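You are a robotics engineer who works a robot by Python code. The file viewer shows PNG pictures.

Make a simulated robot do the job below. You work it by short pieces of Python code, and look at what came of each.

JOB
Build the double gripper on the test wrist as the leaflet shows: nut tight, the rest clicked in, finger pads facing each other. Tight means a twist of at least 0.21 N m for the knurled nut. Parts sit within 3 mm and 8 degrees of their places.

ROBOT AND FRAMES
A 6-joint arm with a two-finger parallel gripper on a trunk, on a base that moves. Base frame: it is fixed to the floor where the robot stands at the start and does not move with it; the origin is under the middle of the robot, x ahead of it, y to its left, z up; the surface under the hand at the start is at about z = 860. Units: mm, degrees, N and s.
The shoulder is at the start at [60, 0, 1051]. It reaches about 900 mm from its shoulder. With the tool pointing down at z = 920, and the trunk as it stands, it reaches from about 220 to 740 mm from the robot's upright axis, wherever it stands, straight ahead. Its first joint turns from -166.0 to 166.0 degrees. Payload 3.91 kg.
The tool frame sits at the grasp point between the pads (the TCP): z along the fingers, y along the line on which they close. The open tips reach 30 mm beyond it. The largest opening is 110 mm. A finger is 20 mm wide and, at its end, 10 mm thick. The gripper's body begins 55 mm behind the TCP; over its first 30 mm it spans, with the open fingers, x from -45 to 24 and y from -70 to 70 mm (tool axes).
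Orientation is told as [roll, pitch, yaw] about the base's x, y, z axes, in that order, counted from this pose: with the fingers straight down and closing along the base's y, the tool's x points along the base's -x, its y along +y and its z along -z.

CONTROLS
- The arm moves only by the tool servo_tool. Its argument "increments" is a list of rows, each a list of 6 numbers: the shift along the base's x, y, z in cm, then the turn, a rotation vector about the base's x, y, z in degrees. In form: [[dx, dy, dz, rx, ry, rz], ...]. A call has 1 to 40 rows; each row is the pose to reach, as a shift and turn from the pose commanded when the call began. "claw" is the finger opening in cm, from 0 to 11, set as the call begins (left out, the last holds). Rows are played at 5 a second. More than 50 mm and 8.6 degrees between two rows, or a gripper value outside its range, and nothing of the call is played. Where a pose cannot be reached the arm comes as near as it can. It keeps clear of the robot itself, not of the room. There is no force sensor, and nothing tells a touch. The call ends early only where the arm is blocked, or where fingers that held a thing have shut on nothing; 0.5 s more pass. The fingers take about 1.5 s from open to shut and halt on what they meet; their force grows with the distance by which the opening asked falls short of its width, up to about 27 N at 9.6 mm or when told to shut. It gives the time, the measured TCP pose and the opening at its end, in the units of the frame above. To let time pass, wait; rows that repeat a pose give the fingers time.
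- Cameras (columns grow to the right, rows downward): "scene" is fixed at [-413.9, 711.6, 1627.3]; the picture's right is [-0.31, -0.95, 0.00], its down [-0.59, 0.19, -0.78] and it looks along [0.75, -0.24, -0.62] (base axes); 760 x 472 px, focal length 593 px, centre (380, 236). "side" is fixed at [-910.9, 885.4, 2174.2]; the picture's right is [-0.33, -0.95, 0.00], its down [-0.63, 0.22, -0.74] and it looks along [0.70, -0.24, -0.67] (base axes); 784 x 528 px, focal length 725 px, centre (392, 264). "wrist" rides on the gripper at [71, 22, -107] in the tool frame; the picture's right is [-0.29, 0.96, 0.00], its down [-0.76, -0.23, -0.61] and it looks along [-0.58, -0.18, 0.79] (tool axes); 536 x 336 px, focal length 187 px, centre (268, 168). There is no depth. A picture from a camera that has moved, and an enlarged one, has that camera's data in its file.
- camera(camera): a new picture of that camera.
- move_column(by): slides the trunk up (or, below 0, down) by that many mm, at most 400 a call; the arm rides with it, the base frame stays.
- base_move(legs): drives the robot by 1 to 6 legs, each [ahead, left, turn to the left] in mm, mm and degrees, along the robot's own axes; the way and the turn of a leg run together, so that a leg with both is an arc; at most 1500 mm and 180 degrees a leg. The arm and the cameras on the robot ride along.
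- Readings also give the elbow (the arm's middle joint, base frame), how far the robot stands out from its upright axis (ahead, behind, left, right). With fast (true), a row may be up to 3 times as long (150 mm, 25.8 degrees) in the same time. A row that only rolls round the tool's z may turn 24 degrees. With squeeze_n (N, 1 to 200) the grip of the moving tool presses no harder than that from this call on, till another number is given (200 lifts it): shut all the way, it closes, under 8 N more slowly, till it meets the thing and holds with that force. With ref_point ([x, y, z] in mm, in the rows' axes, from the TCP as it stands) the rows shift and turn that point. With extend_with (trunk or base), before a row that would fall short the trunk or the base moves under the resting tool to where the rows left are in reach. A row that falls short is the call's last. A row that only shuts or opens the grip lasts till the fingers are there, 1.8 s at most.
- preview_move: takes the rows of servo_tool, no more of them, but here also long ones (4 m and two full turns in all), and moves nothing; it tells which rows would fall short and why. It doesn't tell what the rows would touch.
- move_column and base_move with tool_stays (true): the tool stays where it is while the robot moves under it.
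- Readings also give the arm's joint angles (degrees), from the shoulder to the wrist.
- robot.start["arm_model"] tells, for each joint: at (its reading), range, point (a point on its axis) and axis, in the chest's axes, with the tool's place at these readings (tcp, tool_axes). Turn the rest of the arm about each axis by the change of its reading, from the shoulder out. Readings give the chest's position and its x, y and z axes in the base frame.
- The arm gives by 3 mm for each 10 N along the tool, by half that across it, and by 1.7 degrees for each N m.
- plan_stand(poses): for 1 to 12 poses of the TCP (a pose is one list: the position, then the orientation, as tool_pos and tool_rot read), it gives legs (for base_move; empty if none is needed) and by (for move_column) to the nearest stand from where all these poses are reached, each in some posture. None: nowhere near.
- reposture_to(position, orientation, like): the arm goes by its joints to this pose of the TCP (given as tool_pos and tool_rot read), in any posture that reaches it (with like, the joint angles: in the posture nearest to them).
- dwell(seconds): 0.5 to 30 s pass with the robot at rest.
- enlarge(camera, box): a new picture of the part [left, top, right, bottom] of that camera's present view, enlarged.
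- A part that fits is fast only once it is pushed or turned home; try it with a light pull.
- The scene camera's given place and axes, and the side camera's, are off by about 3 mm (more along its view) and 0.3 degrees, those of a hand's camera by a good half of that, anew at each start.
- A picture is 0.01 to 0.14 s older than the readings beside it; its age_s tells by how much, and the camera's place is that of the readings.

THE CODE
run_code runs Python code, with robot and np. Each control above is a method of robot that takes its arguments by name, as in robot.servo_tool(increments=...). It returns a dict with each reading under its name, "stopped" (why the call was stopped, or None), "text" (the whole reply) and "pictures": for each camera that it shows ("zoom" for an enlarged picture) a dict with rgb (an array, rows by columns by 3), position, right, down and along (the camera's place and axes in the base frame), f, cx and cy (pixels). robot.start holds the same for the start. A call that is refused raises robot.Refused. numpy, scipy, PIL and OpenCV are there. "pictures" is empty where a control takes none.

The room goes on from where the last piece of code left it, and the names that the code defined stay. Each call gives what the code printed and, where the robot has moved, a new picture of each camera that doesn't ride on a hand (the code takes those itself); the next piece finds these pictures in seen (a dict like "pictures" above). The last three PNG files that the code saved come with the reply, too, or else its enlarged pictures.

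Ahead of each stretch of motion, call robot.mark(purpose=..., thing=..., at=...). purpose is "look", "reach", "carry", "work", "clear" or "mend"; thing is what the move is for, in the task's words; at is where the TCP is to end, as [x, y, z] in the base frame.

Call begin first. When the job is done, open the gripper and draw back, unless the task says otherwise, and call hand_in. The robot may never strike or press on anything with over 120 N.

Request:
begin()

```text
The code runs in /workdir/runs/start0.
time_s: 0.0
tool_pos: [320.2, 275.8, 1210.3]
tool_rot: [-0.2, 0.0, 0.0]
gripper_width: 109.9
joint angles: [-46.5, 11.1, 0.0, 73.4, 0.0, 95.5, 46.5]
elbow: [86.1, 29.6, 1412.1]
trunk travel left (down, up): [-491.0, 99.0]
robot x, y, heading: [-0.5, 2.7, 0.0]
stands out: [375.0, 296.0, 345.0, 296.0]
chest position: [1.2, -0.2, 1050.9]
chest axes: [[1.0, 0.0, -0.0002], [0.0, 1.0, -0.001], [0.0002, 0.001, 1.0]]
at 0 s; pictures: scene, side
```

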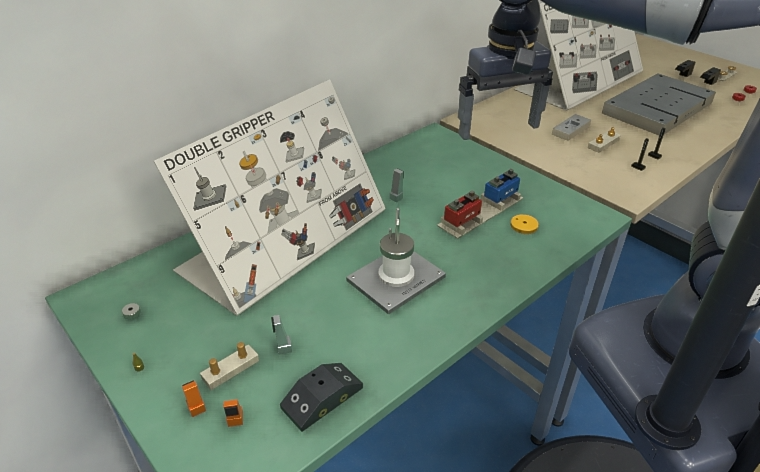

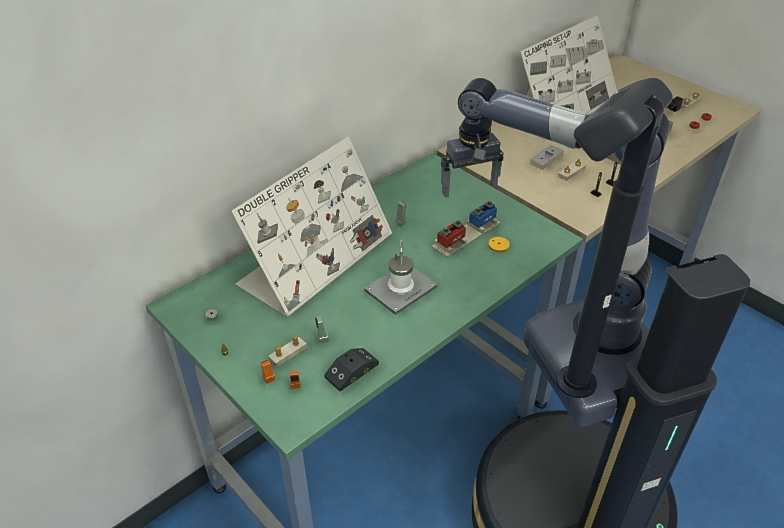

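```python
print(robot.start.keys())
print(robot.start['arm_model'])
from PIL import Image
def save(p,name,scale=1):
    im=Image.fromarray(np.asarray(p['rgb']).astype('uint8'))
    if scale!=1: im=im.resize((int(im.width*scale),int(im.height*scale)),Image.LANCZOS)
    im.save(name)
r=robot.enlarge(camera='scene',box=[150,70,400,320])
print(r['text']); p=r['pictures']['zoom']; print({k:v for k,v in p.items() if k!='rgb'},p['rgb'].shape)
save(p,'a.png')
```

```text
dict_keys(['stopped', 'text', 'time_s', 'tool_pos', 'tool_rot', 'gripper_width', 'joint angles', 'elbow', 'trunk travel left (down, up)', 'robot x, y, heading', 'stands out', 'chest position', 'chest axes', 'pictures', 'arm_model'])
{'at': [-46.49, 11.1, 0.0, 73.4, 0.0, 95.51, 46.49], 'range': [[-164.0, 164.0], [-84.0, 118.0], [0.0, 0.0], [2.0, 152.0], [-164.0, 164.0], [-115.0, 115.0], [-172.0, 172.0]], 'point': [[59.8, -0.8, -165.5], [59.8, -1.0, 0.2], [74.3, 14.1, 107.3], [87.7, 28.1, 363.2], [163.4, 107.8, 343.7], [320.0, 272.8, 365.8], [320.0, 272.8, 295.8]], 'axis': [[0.0002, 0.001, -1.0], [-0.7253, 0.6885, 0.0005], [0.0, 0.0, 0.0], [-0.7253, 0.6885, 0.0005], [0.6853, 0.7218, 0.0968], [-0.7252, 0.6885, 0.0005], [0.0002, 0.0009, -1.0]], 'slides': [False, False, False, False, False, False, False], 'tcp': [320.0, 272.9, 160.8], 'tool_axes': [[-1.0, 0.0, -0.0002], [0.0, 1.0, 0.0009], [0.0002, 0.0009, -1.0]]}
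1.89 times; it has an f, cx and cy of its own
{'position': array([-413.9,  711.6, 1627.3]), 'right': array([-0.3077, -0.9515,  0.    ]), 'down': array([-0.5902,  0.1908, -0.7843]), 'along': array([ 0.7463, -0.2413, -0.6203]), 'f': 1120.2, 'cx': 578.2, 'cy': 313.4, 'age_s': 0.083} (472, 760, 3)
at 0 s; pictures: a.png
```

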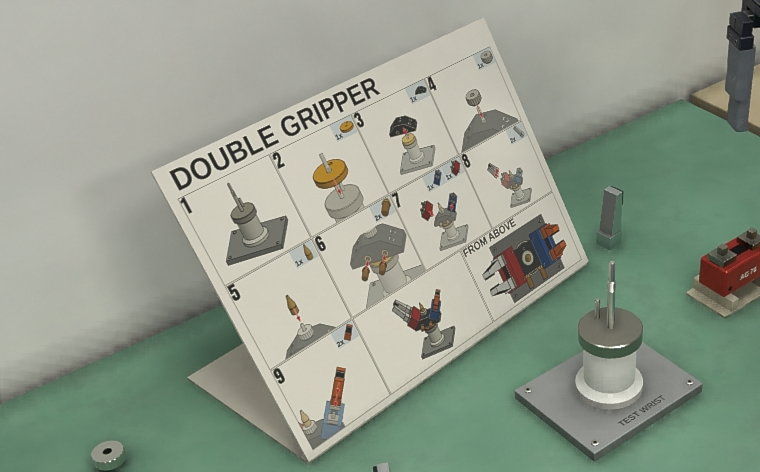

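```python
import cv2
def zoom(cam,cx,cy,k=6,name=None):
    W,H={'scene':(760,472),'side':(784,528),'wrist':(536,336)}[cam]
    w,h=W/k,H/k
    l=min(max(cx-w/2,0),W-w); t=min(max(cy-h/2,0),H-h)
    r=robot.enlarge(camera=cam,box=[l,t,l+w,t+h])
    p=r['pictures']['zoom']
    if name: save(p,name)
    return p
def ray(p,u,v):
    d=np.array(p['right'])*(u-p['cx'])/p['f']+np.array(p['down'])*(v-p['cy'])/p['f']+np.array(p['along'])
    return np.array(p['position'],float),d/np.linalg.norm(d)
def onz(p,u,v,z):
    o,d=ray(p,u,v); return o+d*(z-o[2])/d[2]
def proj(p,X):
    X=np.asarray(X,float)-np.array(p['position'])
    w=X@np.array(p['along'])
    return np.stack([p['cx']+p['f']*(X@np.array(p['right']))/w,p['cy']+p['f']*(X@np.array(p['down']))/w],-1)
def tri(obs):
    A=np.zeros((3,3));b=np.zeros(3)
    for p,u,v in obs:
        o,d=ray(p,u,v);M=np.eye(3)-np.outer(d,d);A+=M;b+=M@o
    X=np.linalg.solve(A,b)
    return X,[np.round(proj(p,X)-[u,v],1) for p,u,v in obs]
p=zoom('scene',232,180,6); save(p,'a.png',1.6)
p=zoom('scene',312,135,6); save(p,'b.png',1.6)
p=zoom('scene',255,225,6); save(p,'c.png',1.6)
```

```text
at 0 s; pictures: a.png, b.png, c.png
```

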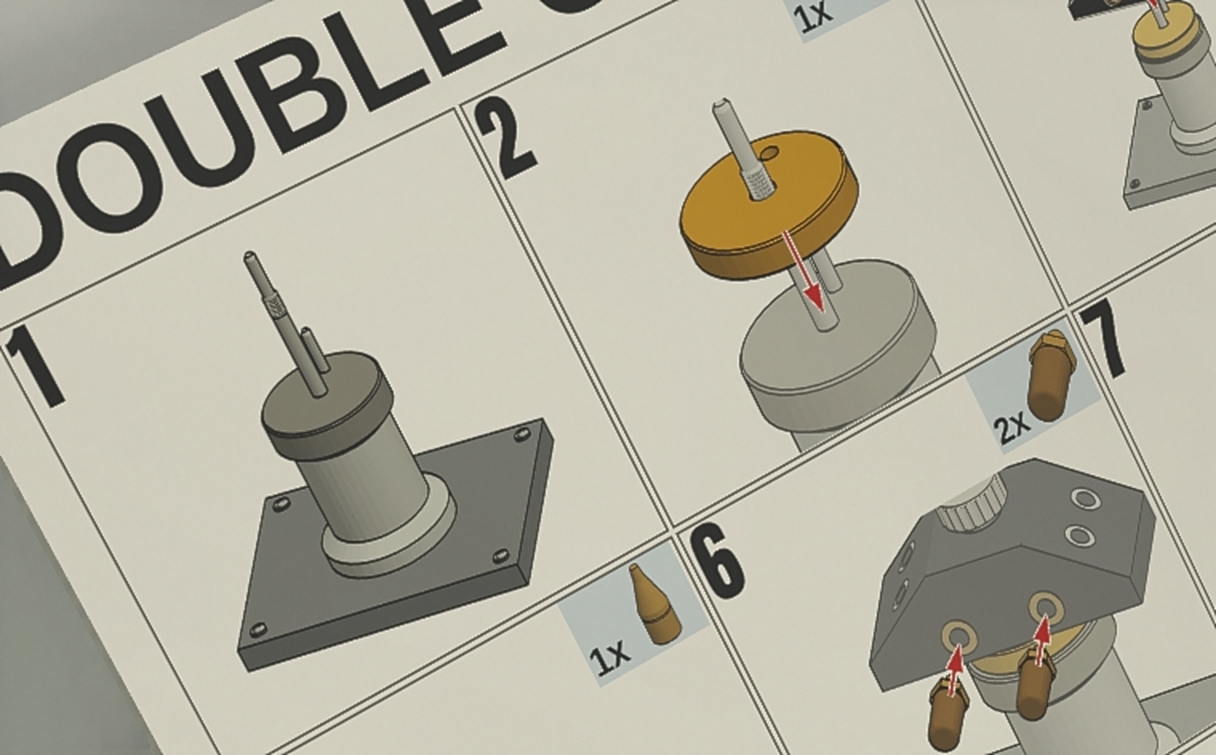

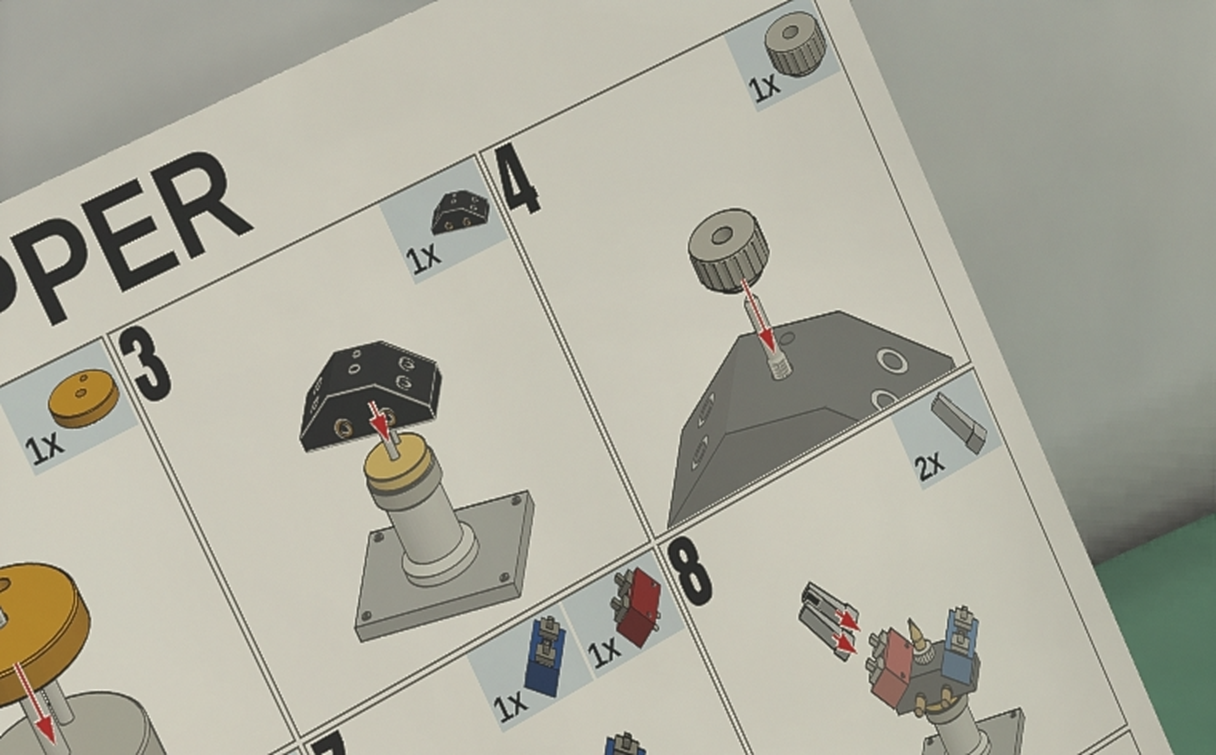

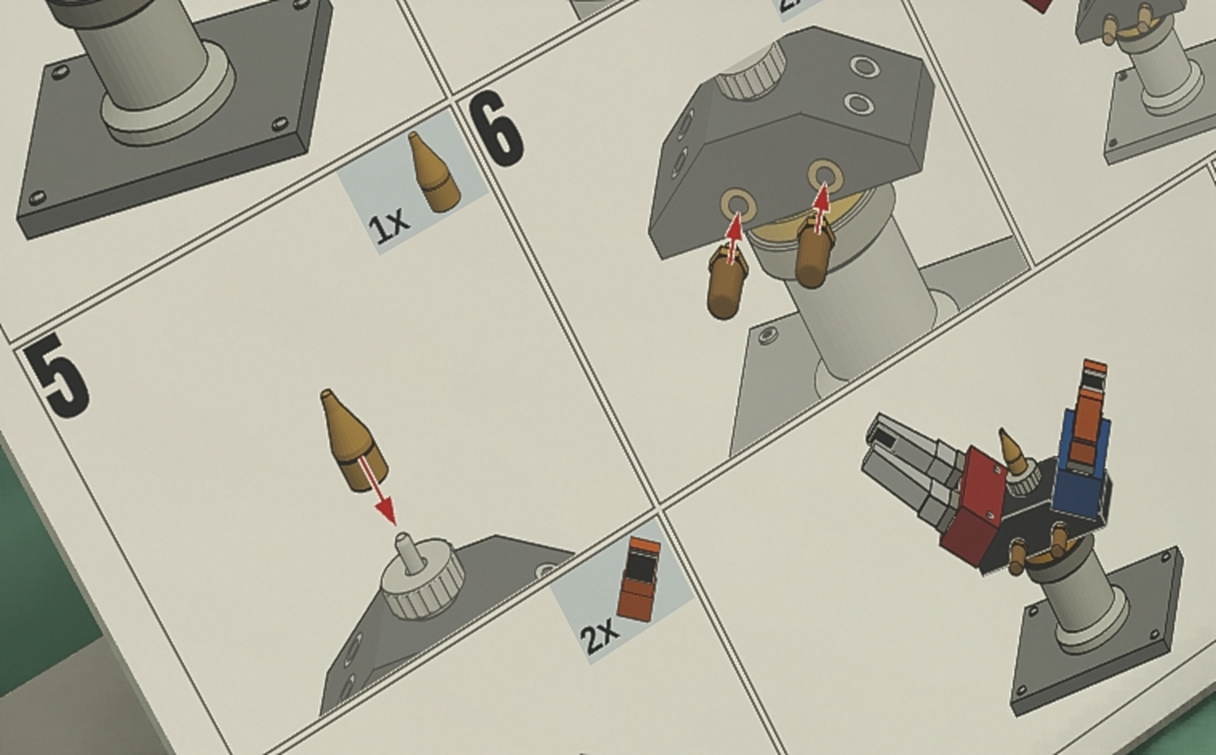

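```python
p=zoom('scene',325,178,6); save(p,'a.png',1.8)
p=zoom('scene',275,265,6); save(p,'b.png',1.8)
p=zoom('scene',335,220,6); save(p,'c.png',1.8)
```

```text
at 0 s; pictures: a.png, b.png, c.png
```

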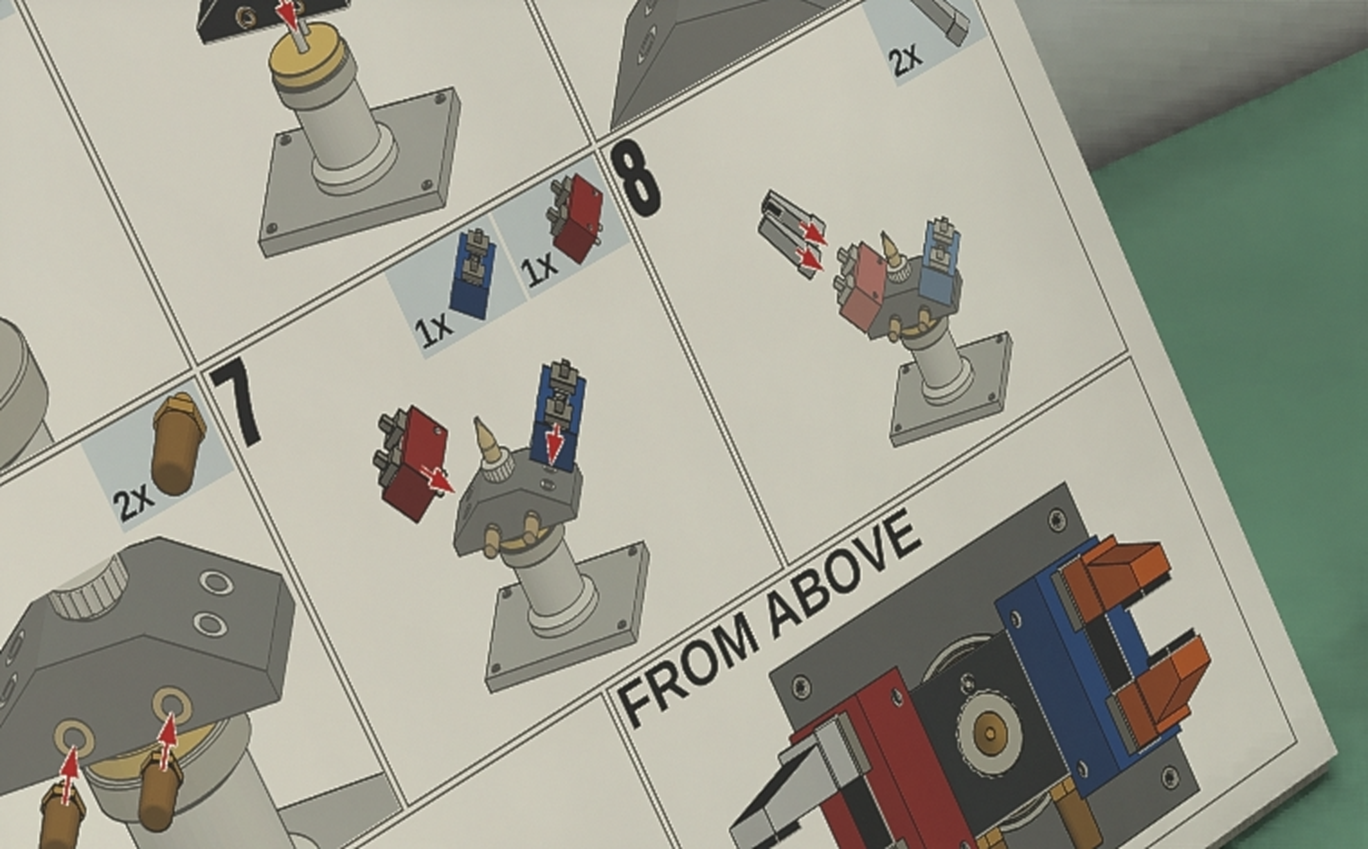

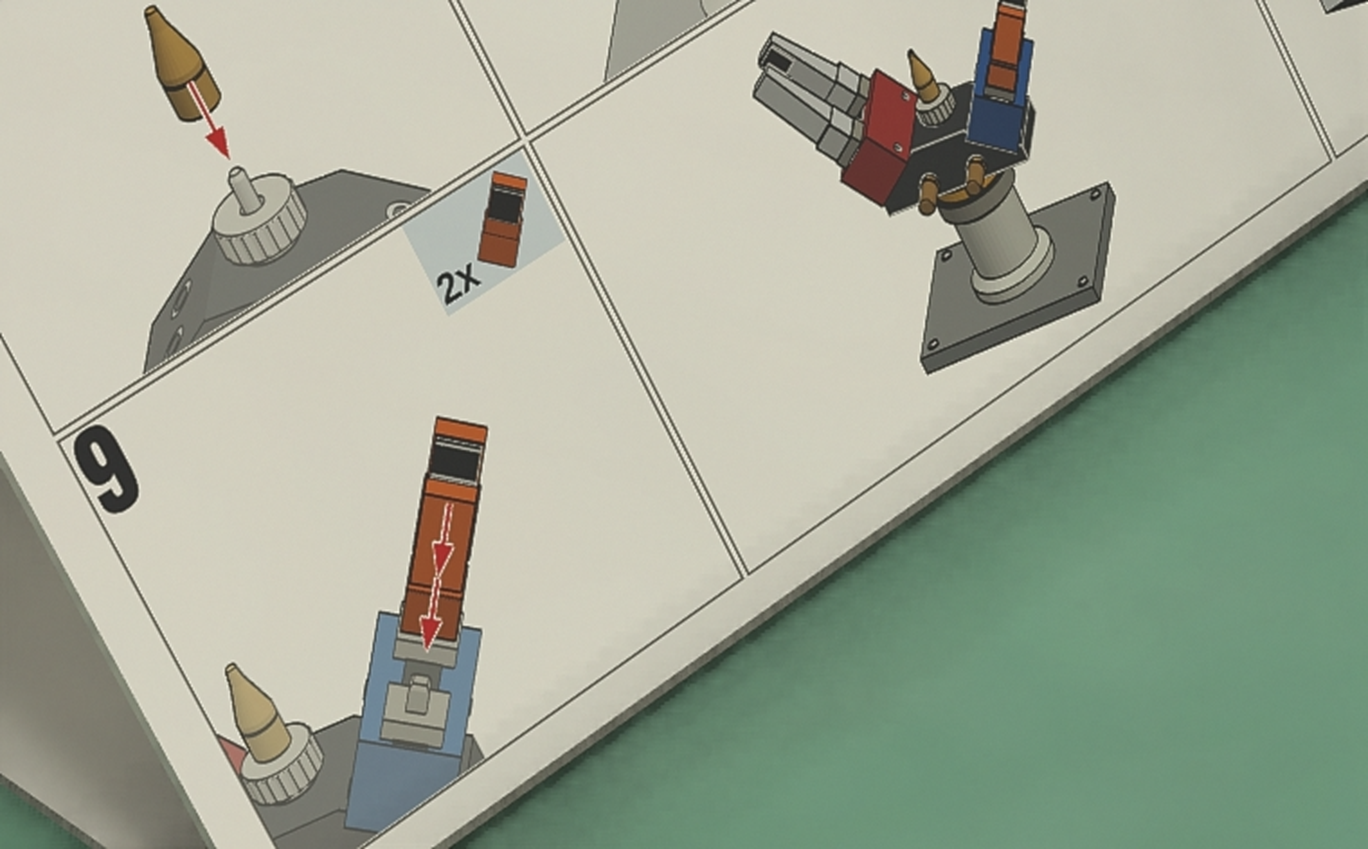

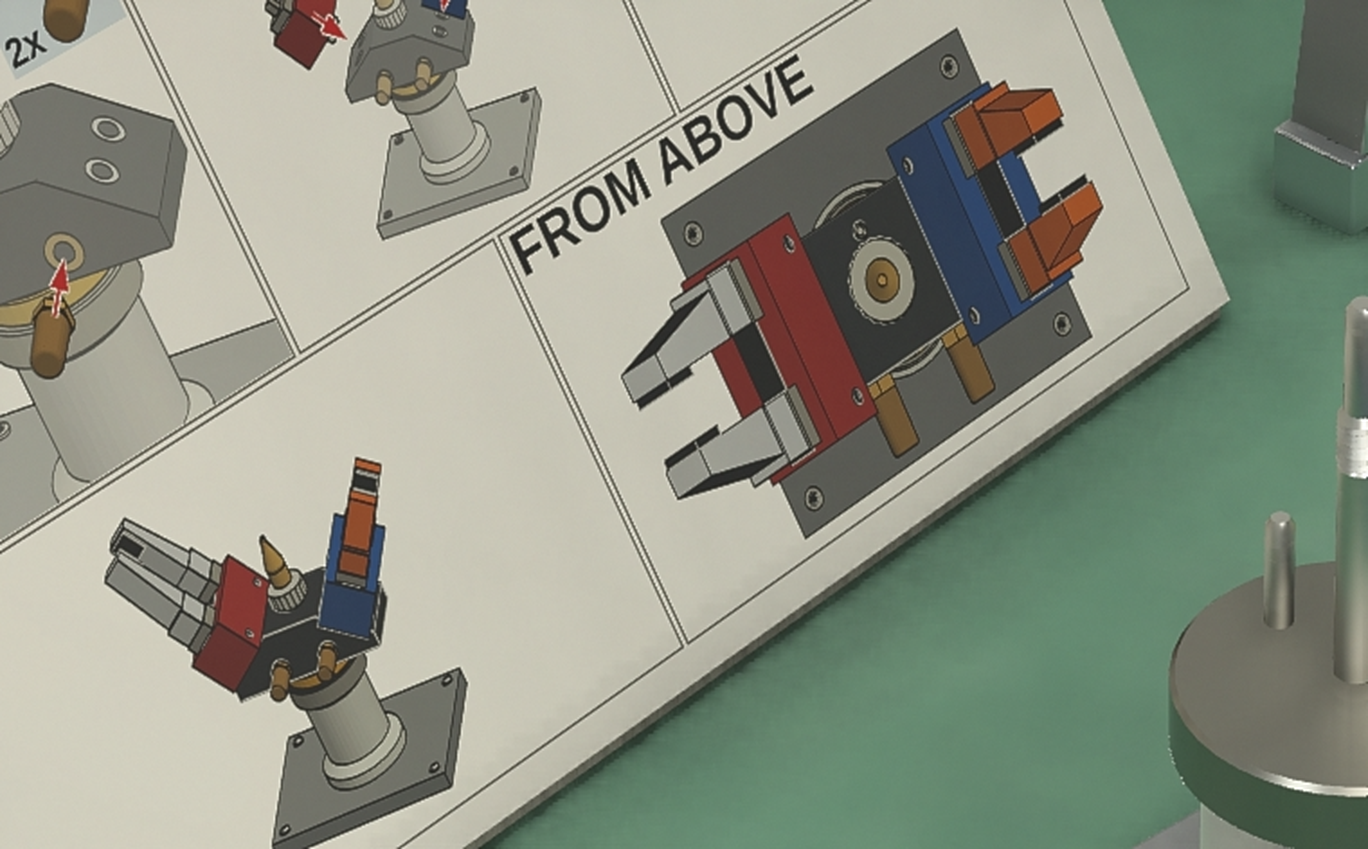

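```python
Z={}
Z['s_w']=zoom('scene',398,258,4.4); save(Z['s_w'],'a.png',2)
Z['s_m']=zoom('scene',487,203,6); save(Z['s_m'],'b.png',2)
Z['s_b']=zoom('scene',322,394,6); save(Z['s_b'],'c.png',2)
```

```text
at 0 s; pictures: a.png, b.png, c.png
```

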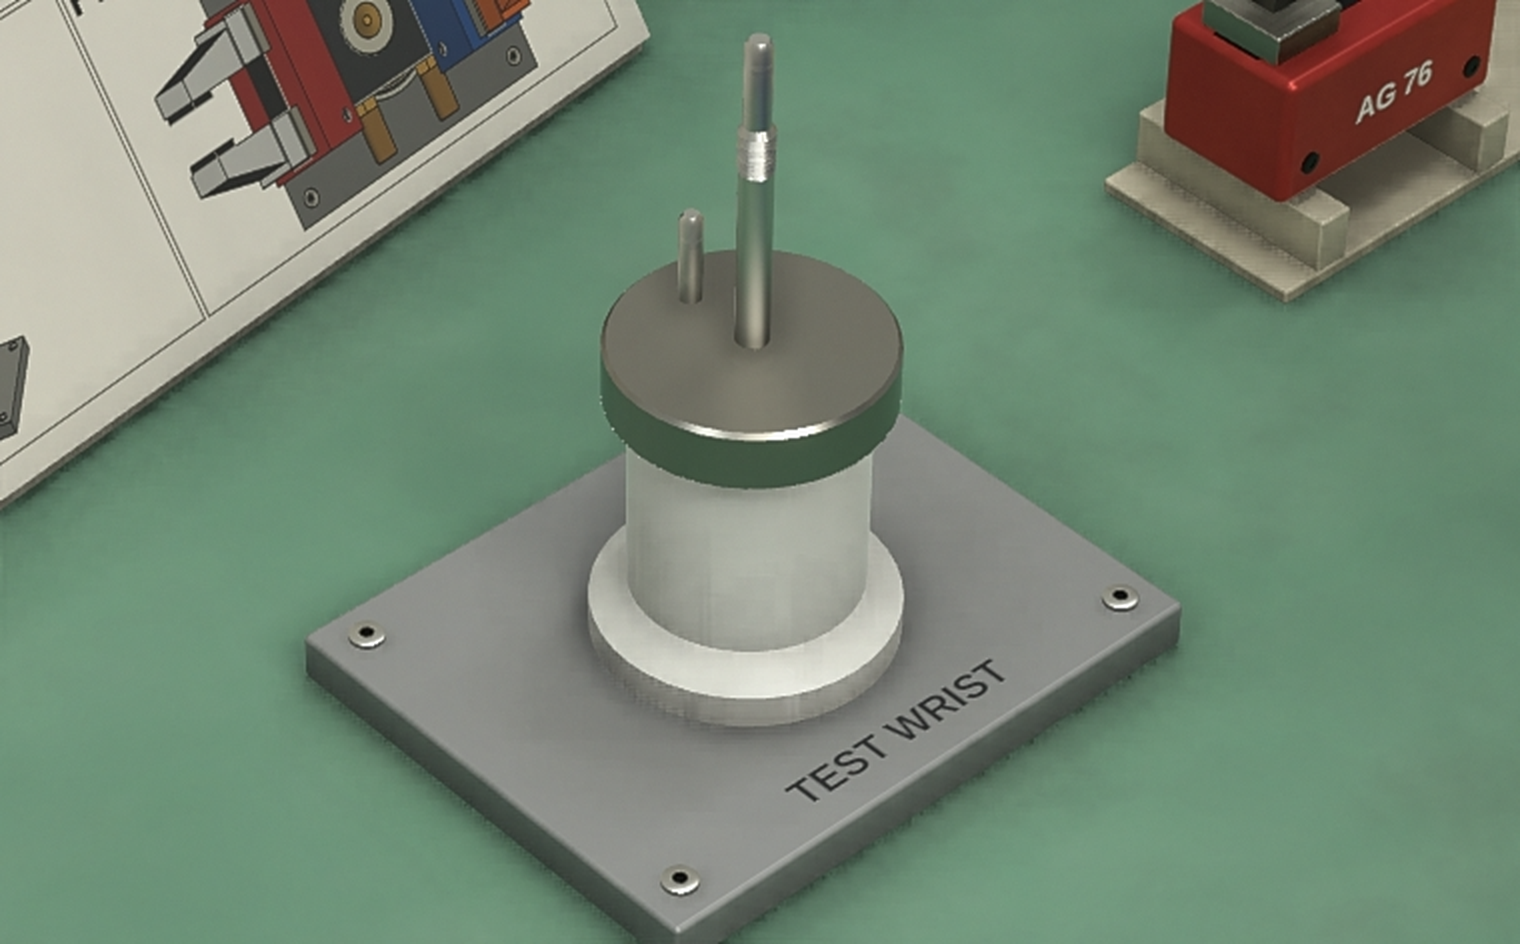

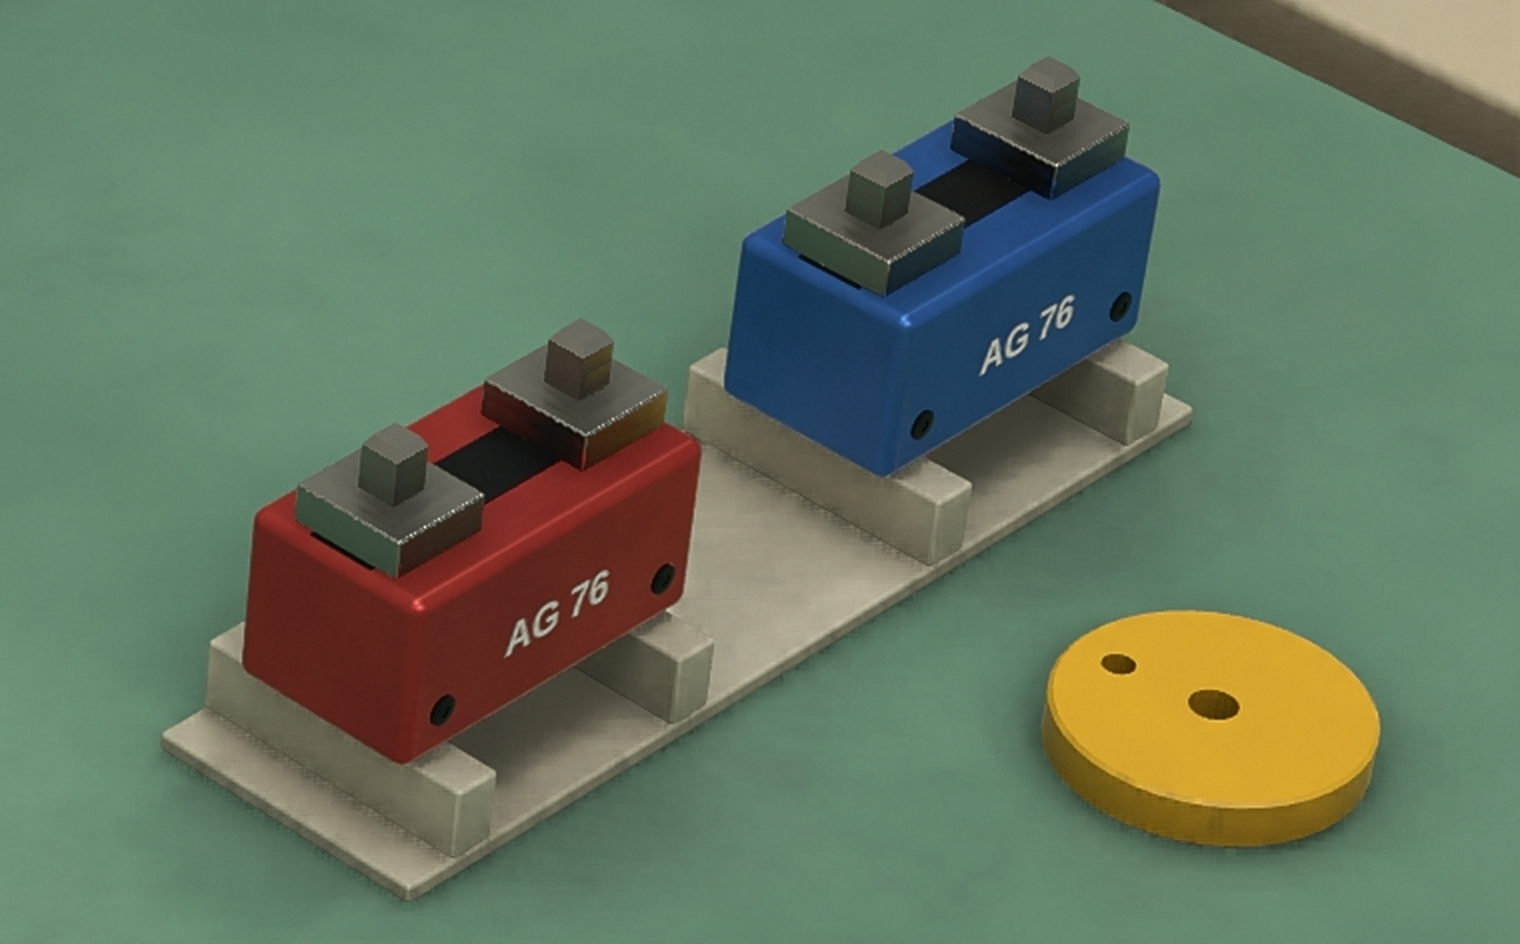

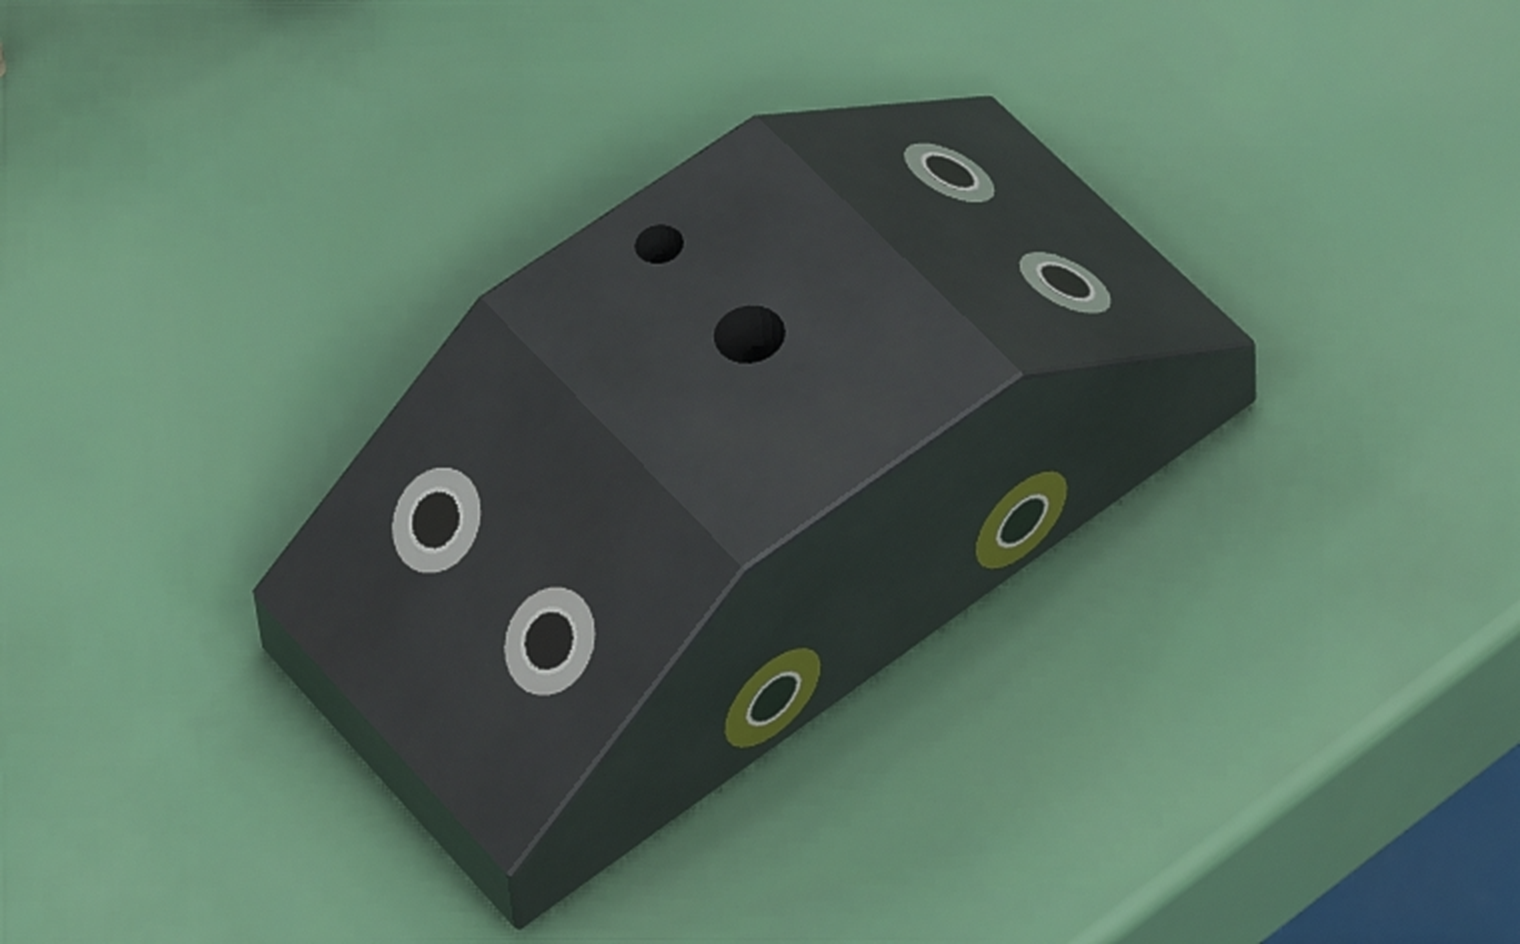

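```python
Z['s_o']=zoom('scene',215,395,6); save(Z['s_o'],'a.png',2)
Z['s_s']=zoom('scene',248,350,6); save(Z['s_s'],'b.png',2)
Z['s_n']=zoom('scene',138,337,6); save(Z['s_n'],'c.png',2)
```

```text
at 0 s; pictures: a.png, b.png, c.png
```

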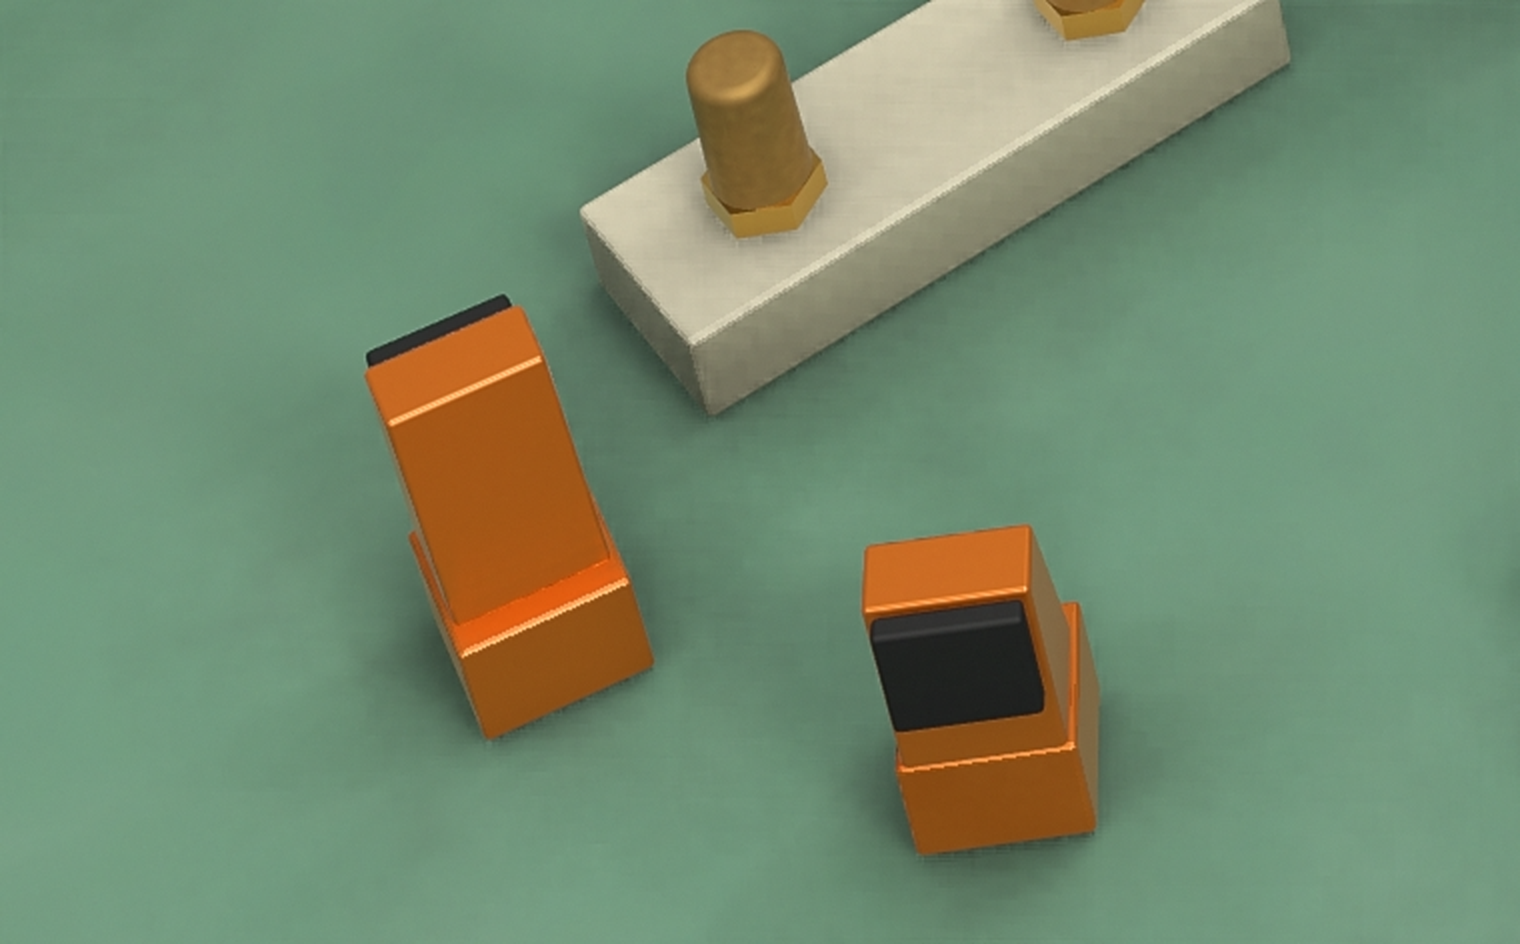

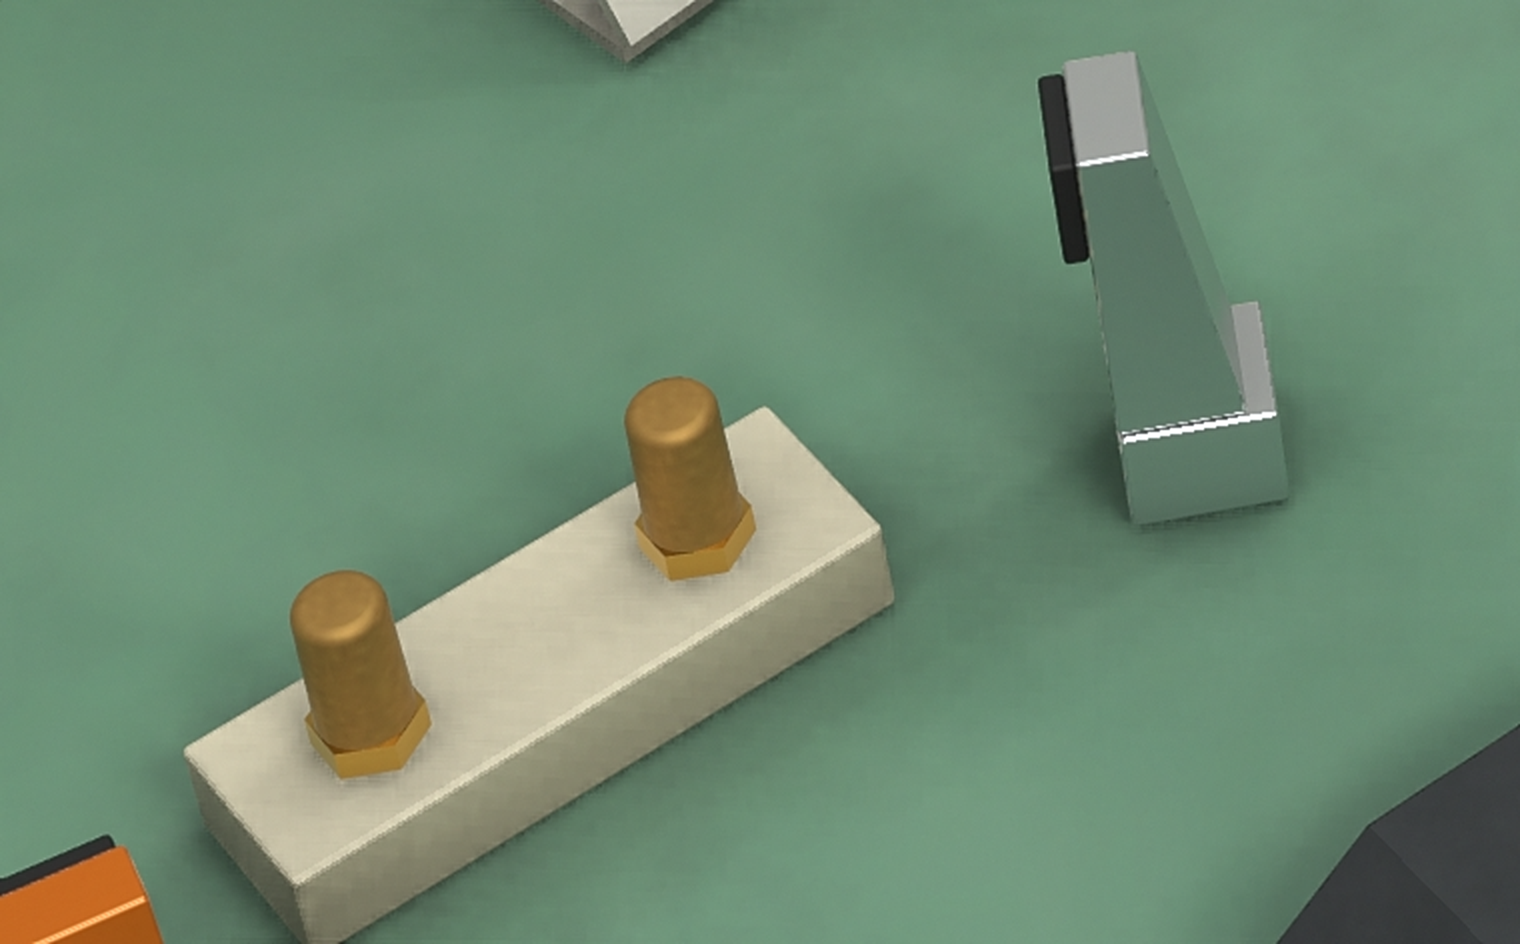

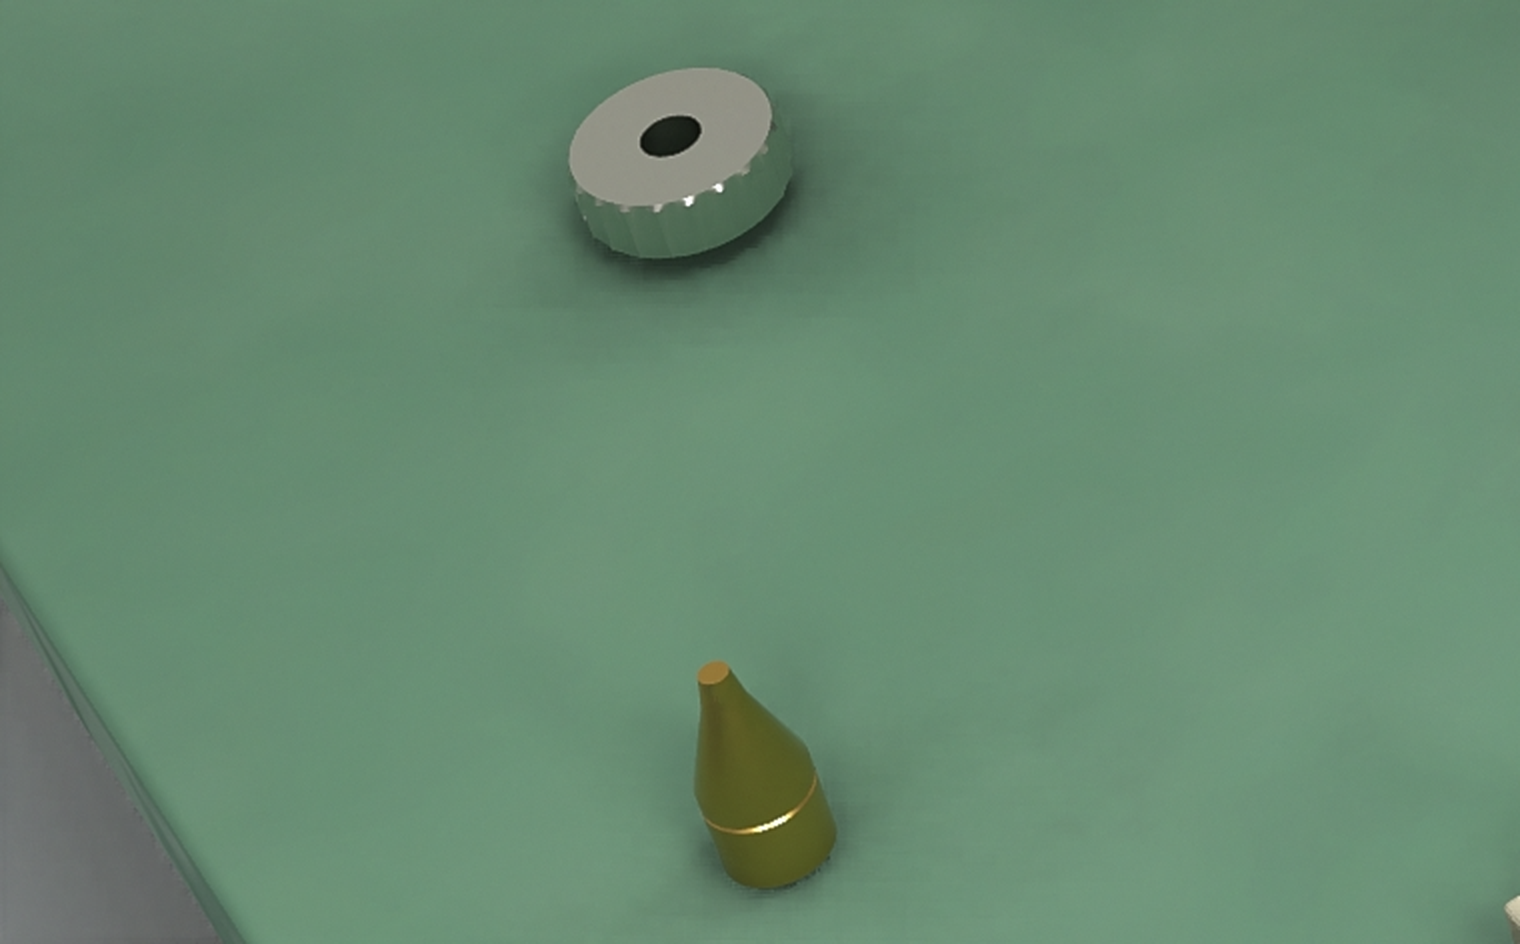

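```python
Z['d_w']=zoom('side',401,277,6); save(Z['d_w'],'a.png',2)
Z['s_g2']=zoom('scene',398,187,6); save(Z['s_g2'],'b.png',2)
r=robot.camera(camera='wrist'); W0=r['pictures']['wrist']; save(W0,'c.png',2.5)
print({k:v for k,v in W0.items() if k!='rgb'}); print(r['text'])
S=robot.start['pictures']['scene']
for n,u,v in [('disc',525,227),('red',462,222),('blue',502,199),('wrist',396,281),('block',322,402),('g1',284,347),('g2',397,198),('o1',196,410),('o2',235,421),('sil',230,372),('nut',131,314),('noz',139,367),('c1',46,298),('c2',631,221),('c3',440,124),('lf1',237,314),('lf2',385,210)]:
    print(n,onz(S,u,v,860).round())
```

```text
{'position': array([ 249.7,  296.3, 1316.4]), 'right': array([ 2.903e-01,  9.570e-01, -6.000e-04]), 'down': array([ 0.7597, -0.23  ,  0.6083]), 'along': array([ 0.582 , -0.177 , -0.7937]), 'f': 187.3, 'cx': 268.0, 'cy': 168.0, 'age_s': 0.016}
taken
disc [444. 110. 860.]
red [501. 231. 860.]
blue [553. 109. 860.]
wrist [369. 427. 860.]
block [145. 625. 860.]
g1 [272. 660. 860.]
g2 [630. 334. 860.]
o1 [189. 811. 860.]
o2 [152. 757. 860.]
sil [247. 753. 860.]
nut [432. 906. 860.]
noz [303. 893. 860.]
c1 [ 523. 1055.  860.]
c2 [ 392. -117.  860.]
c3 [929. 105. 860.]
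lf1 [374. 726. 860.]
lf2 [594. 374. 860.]
at 0 s; pictures: a.png, b.png, c.png
```

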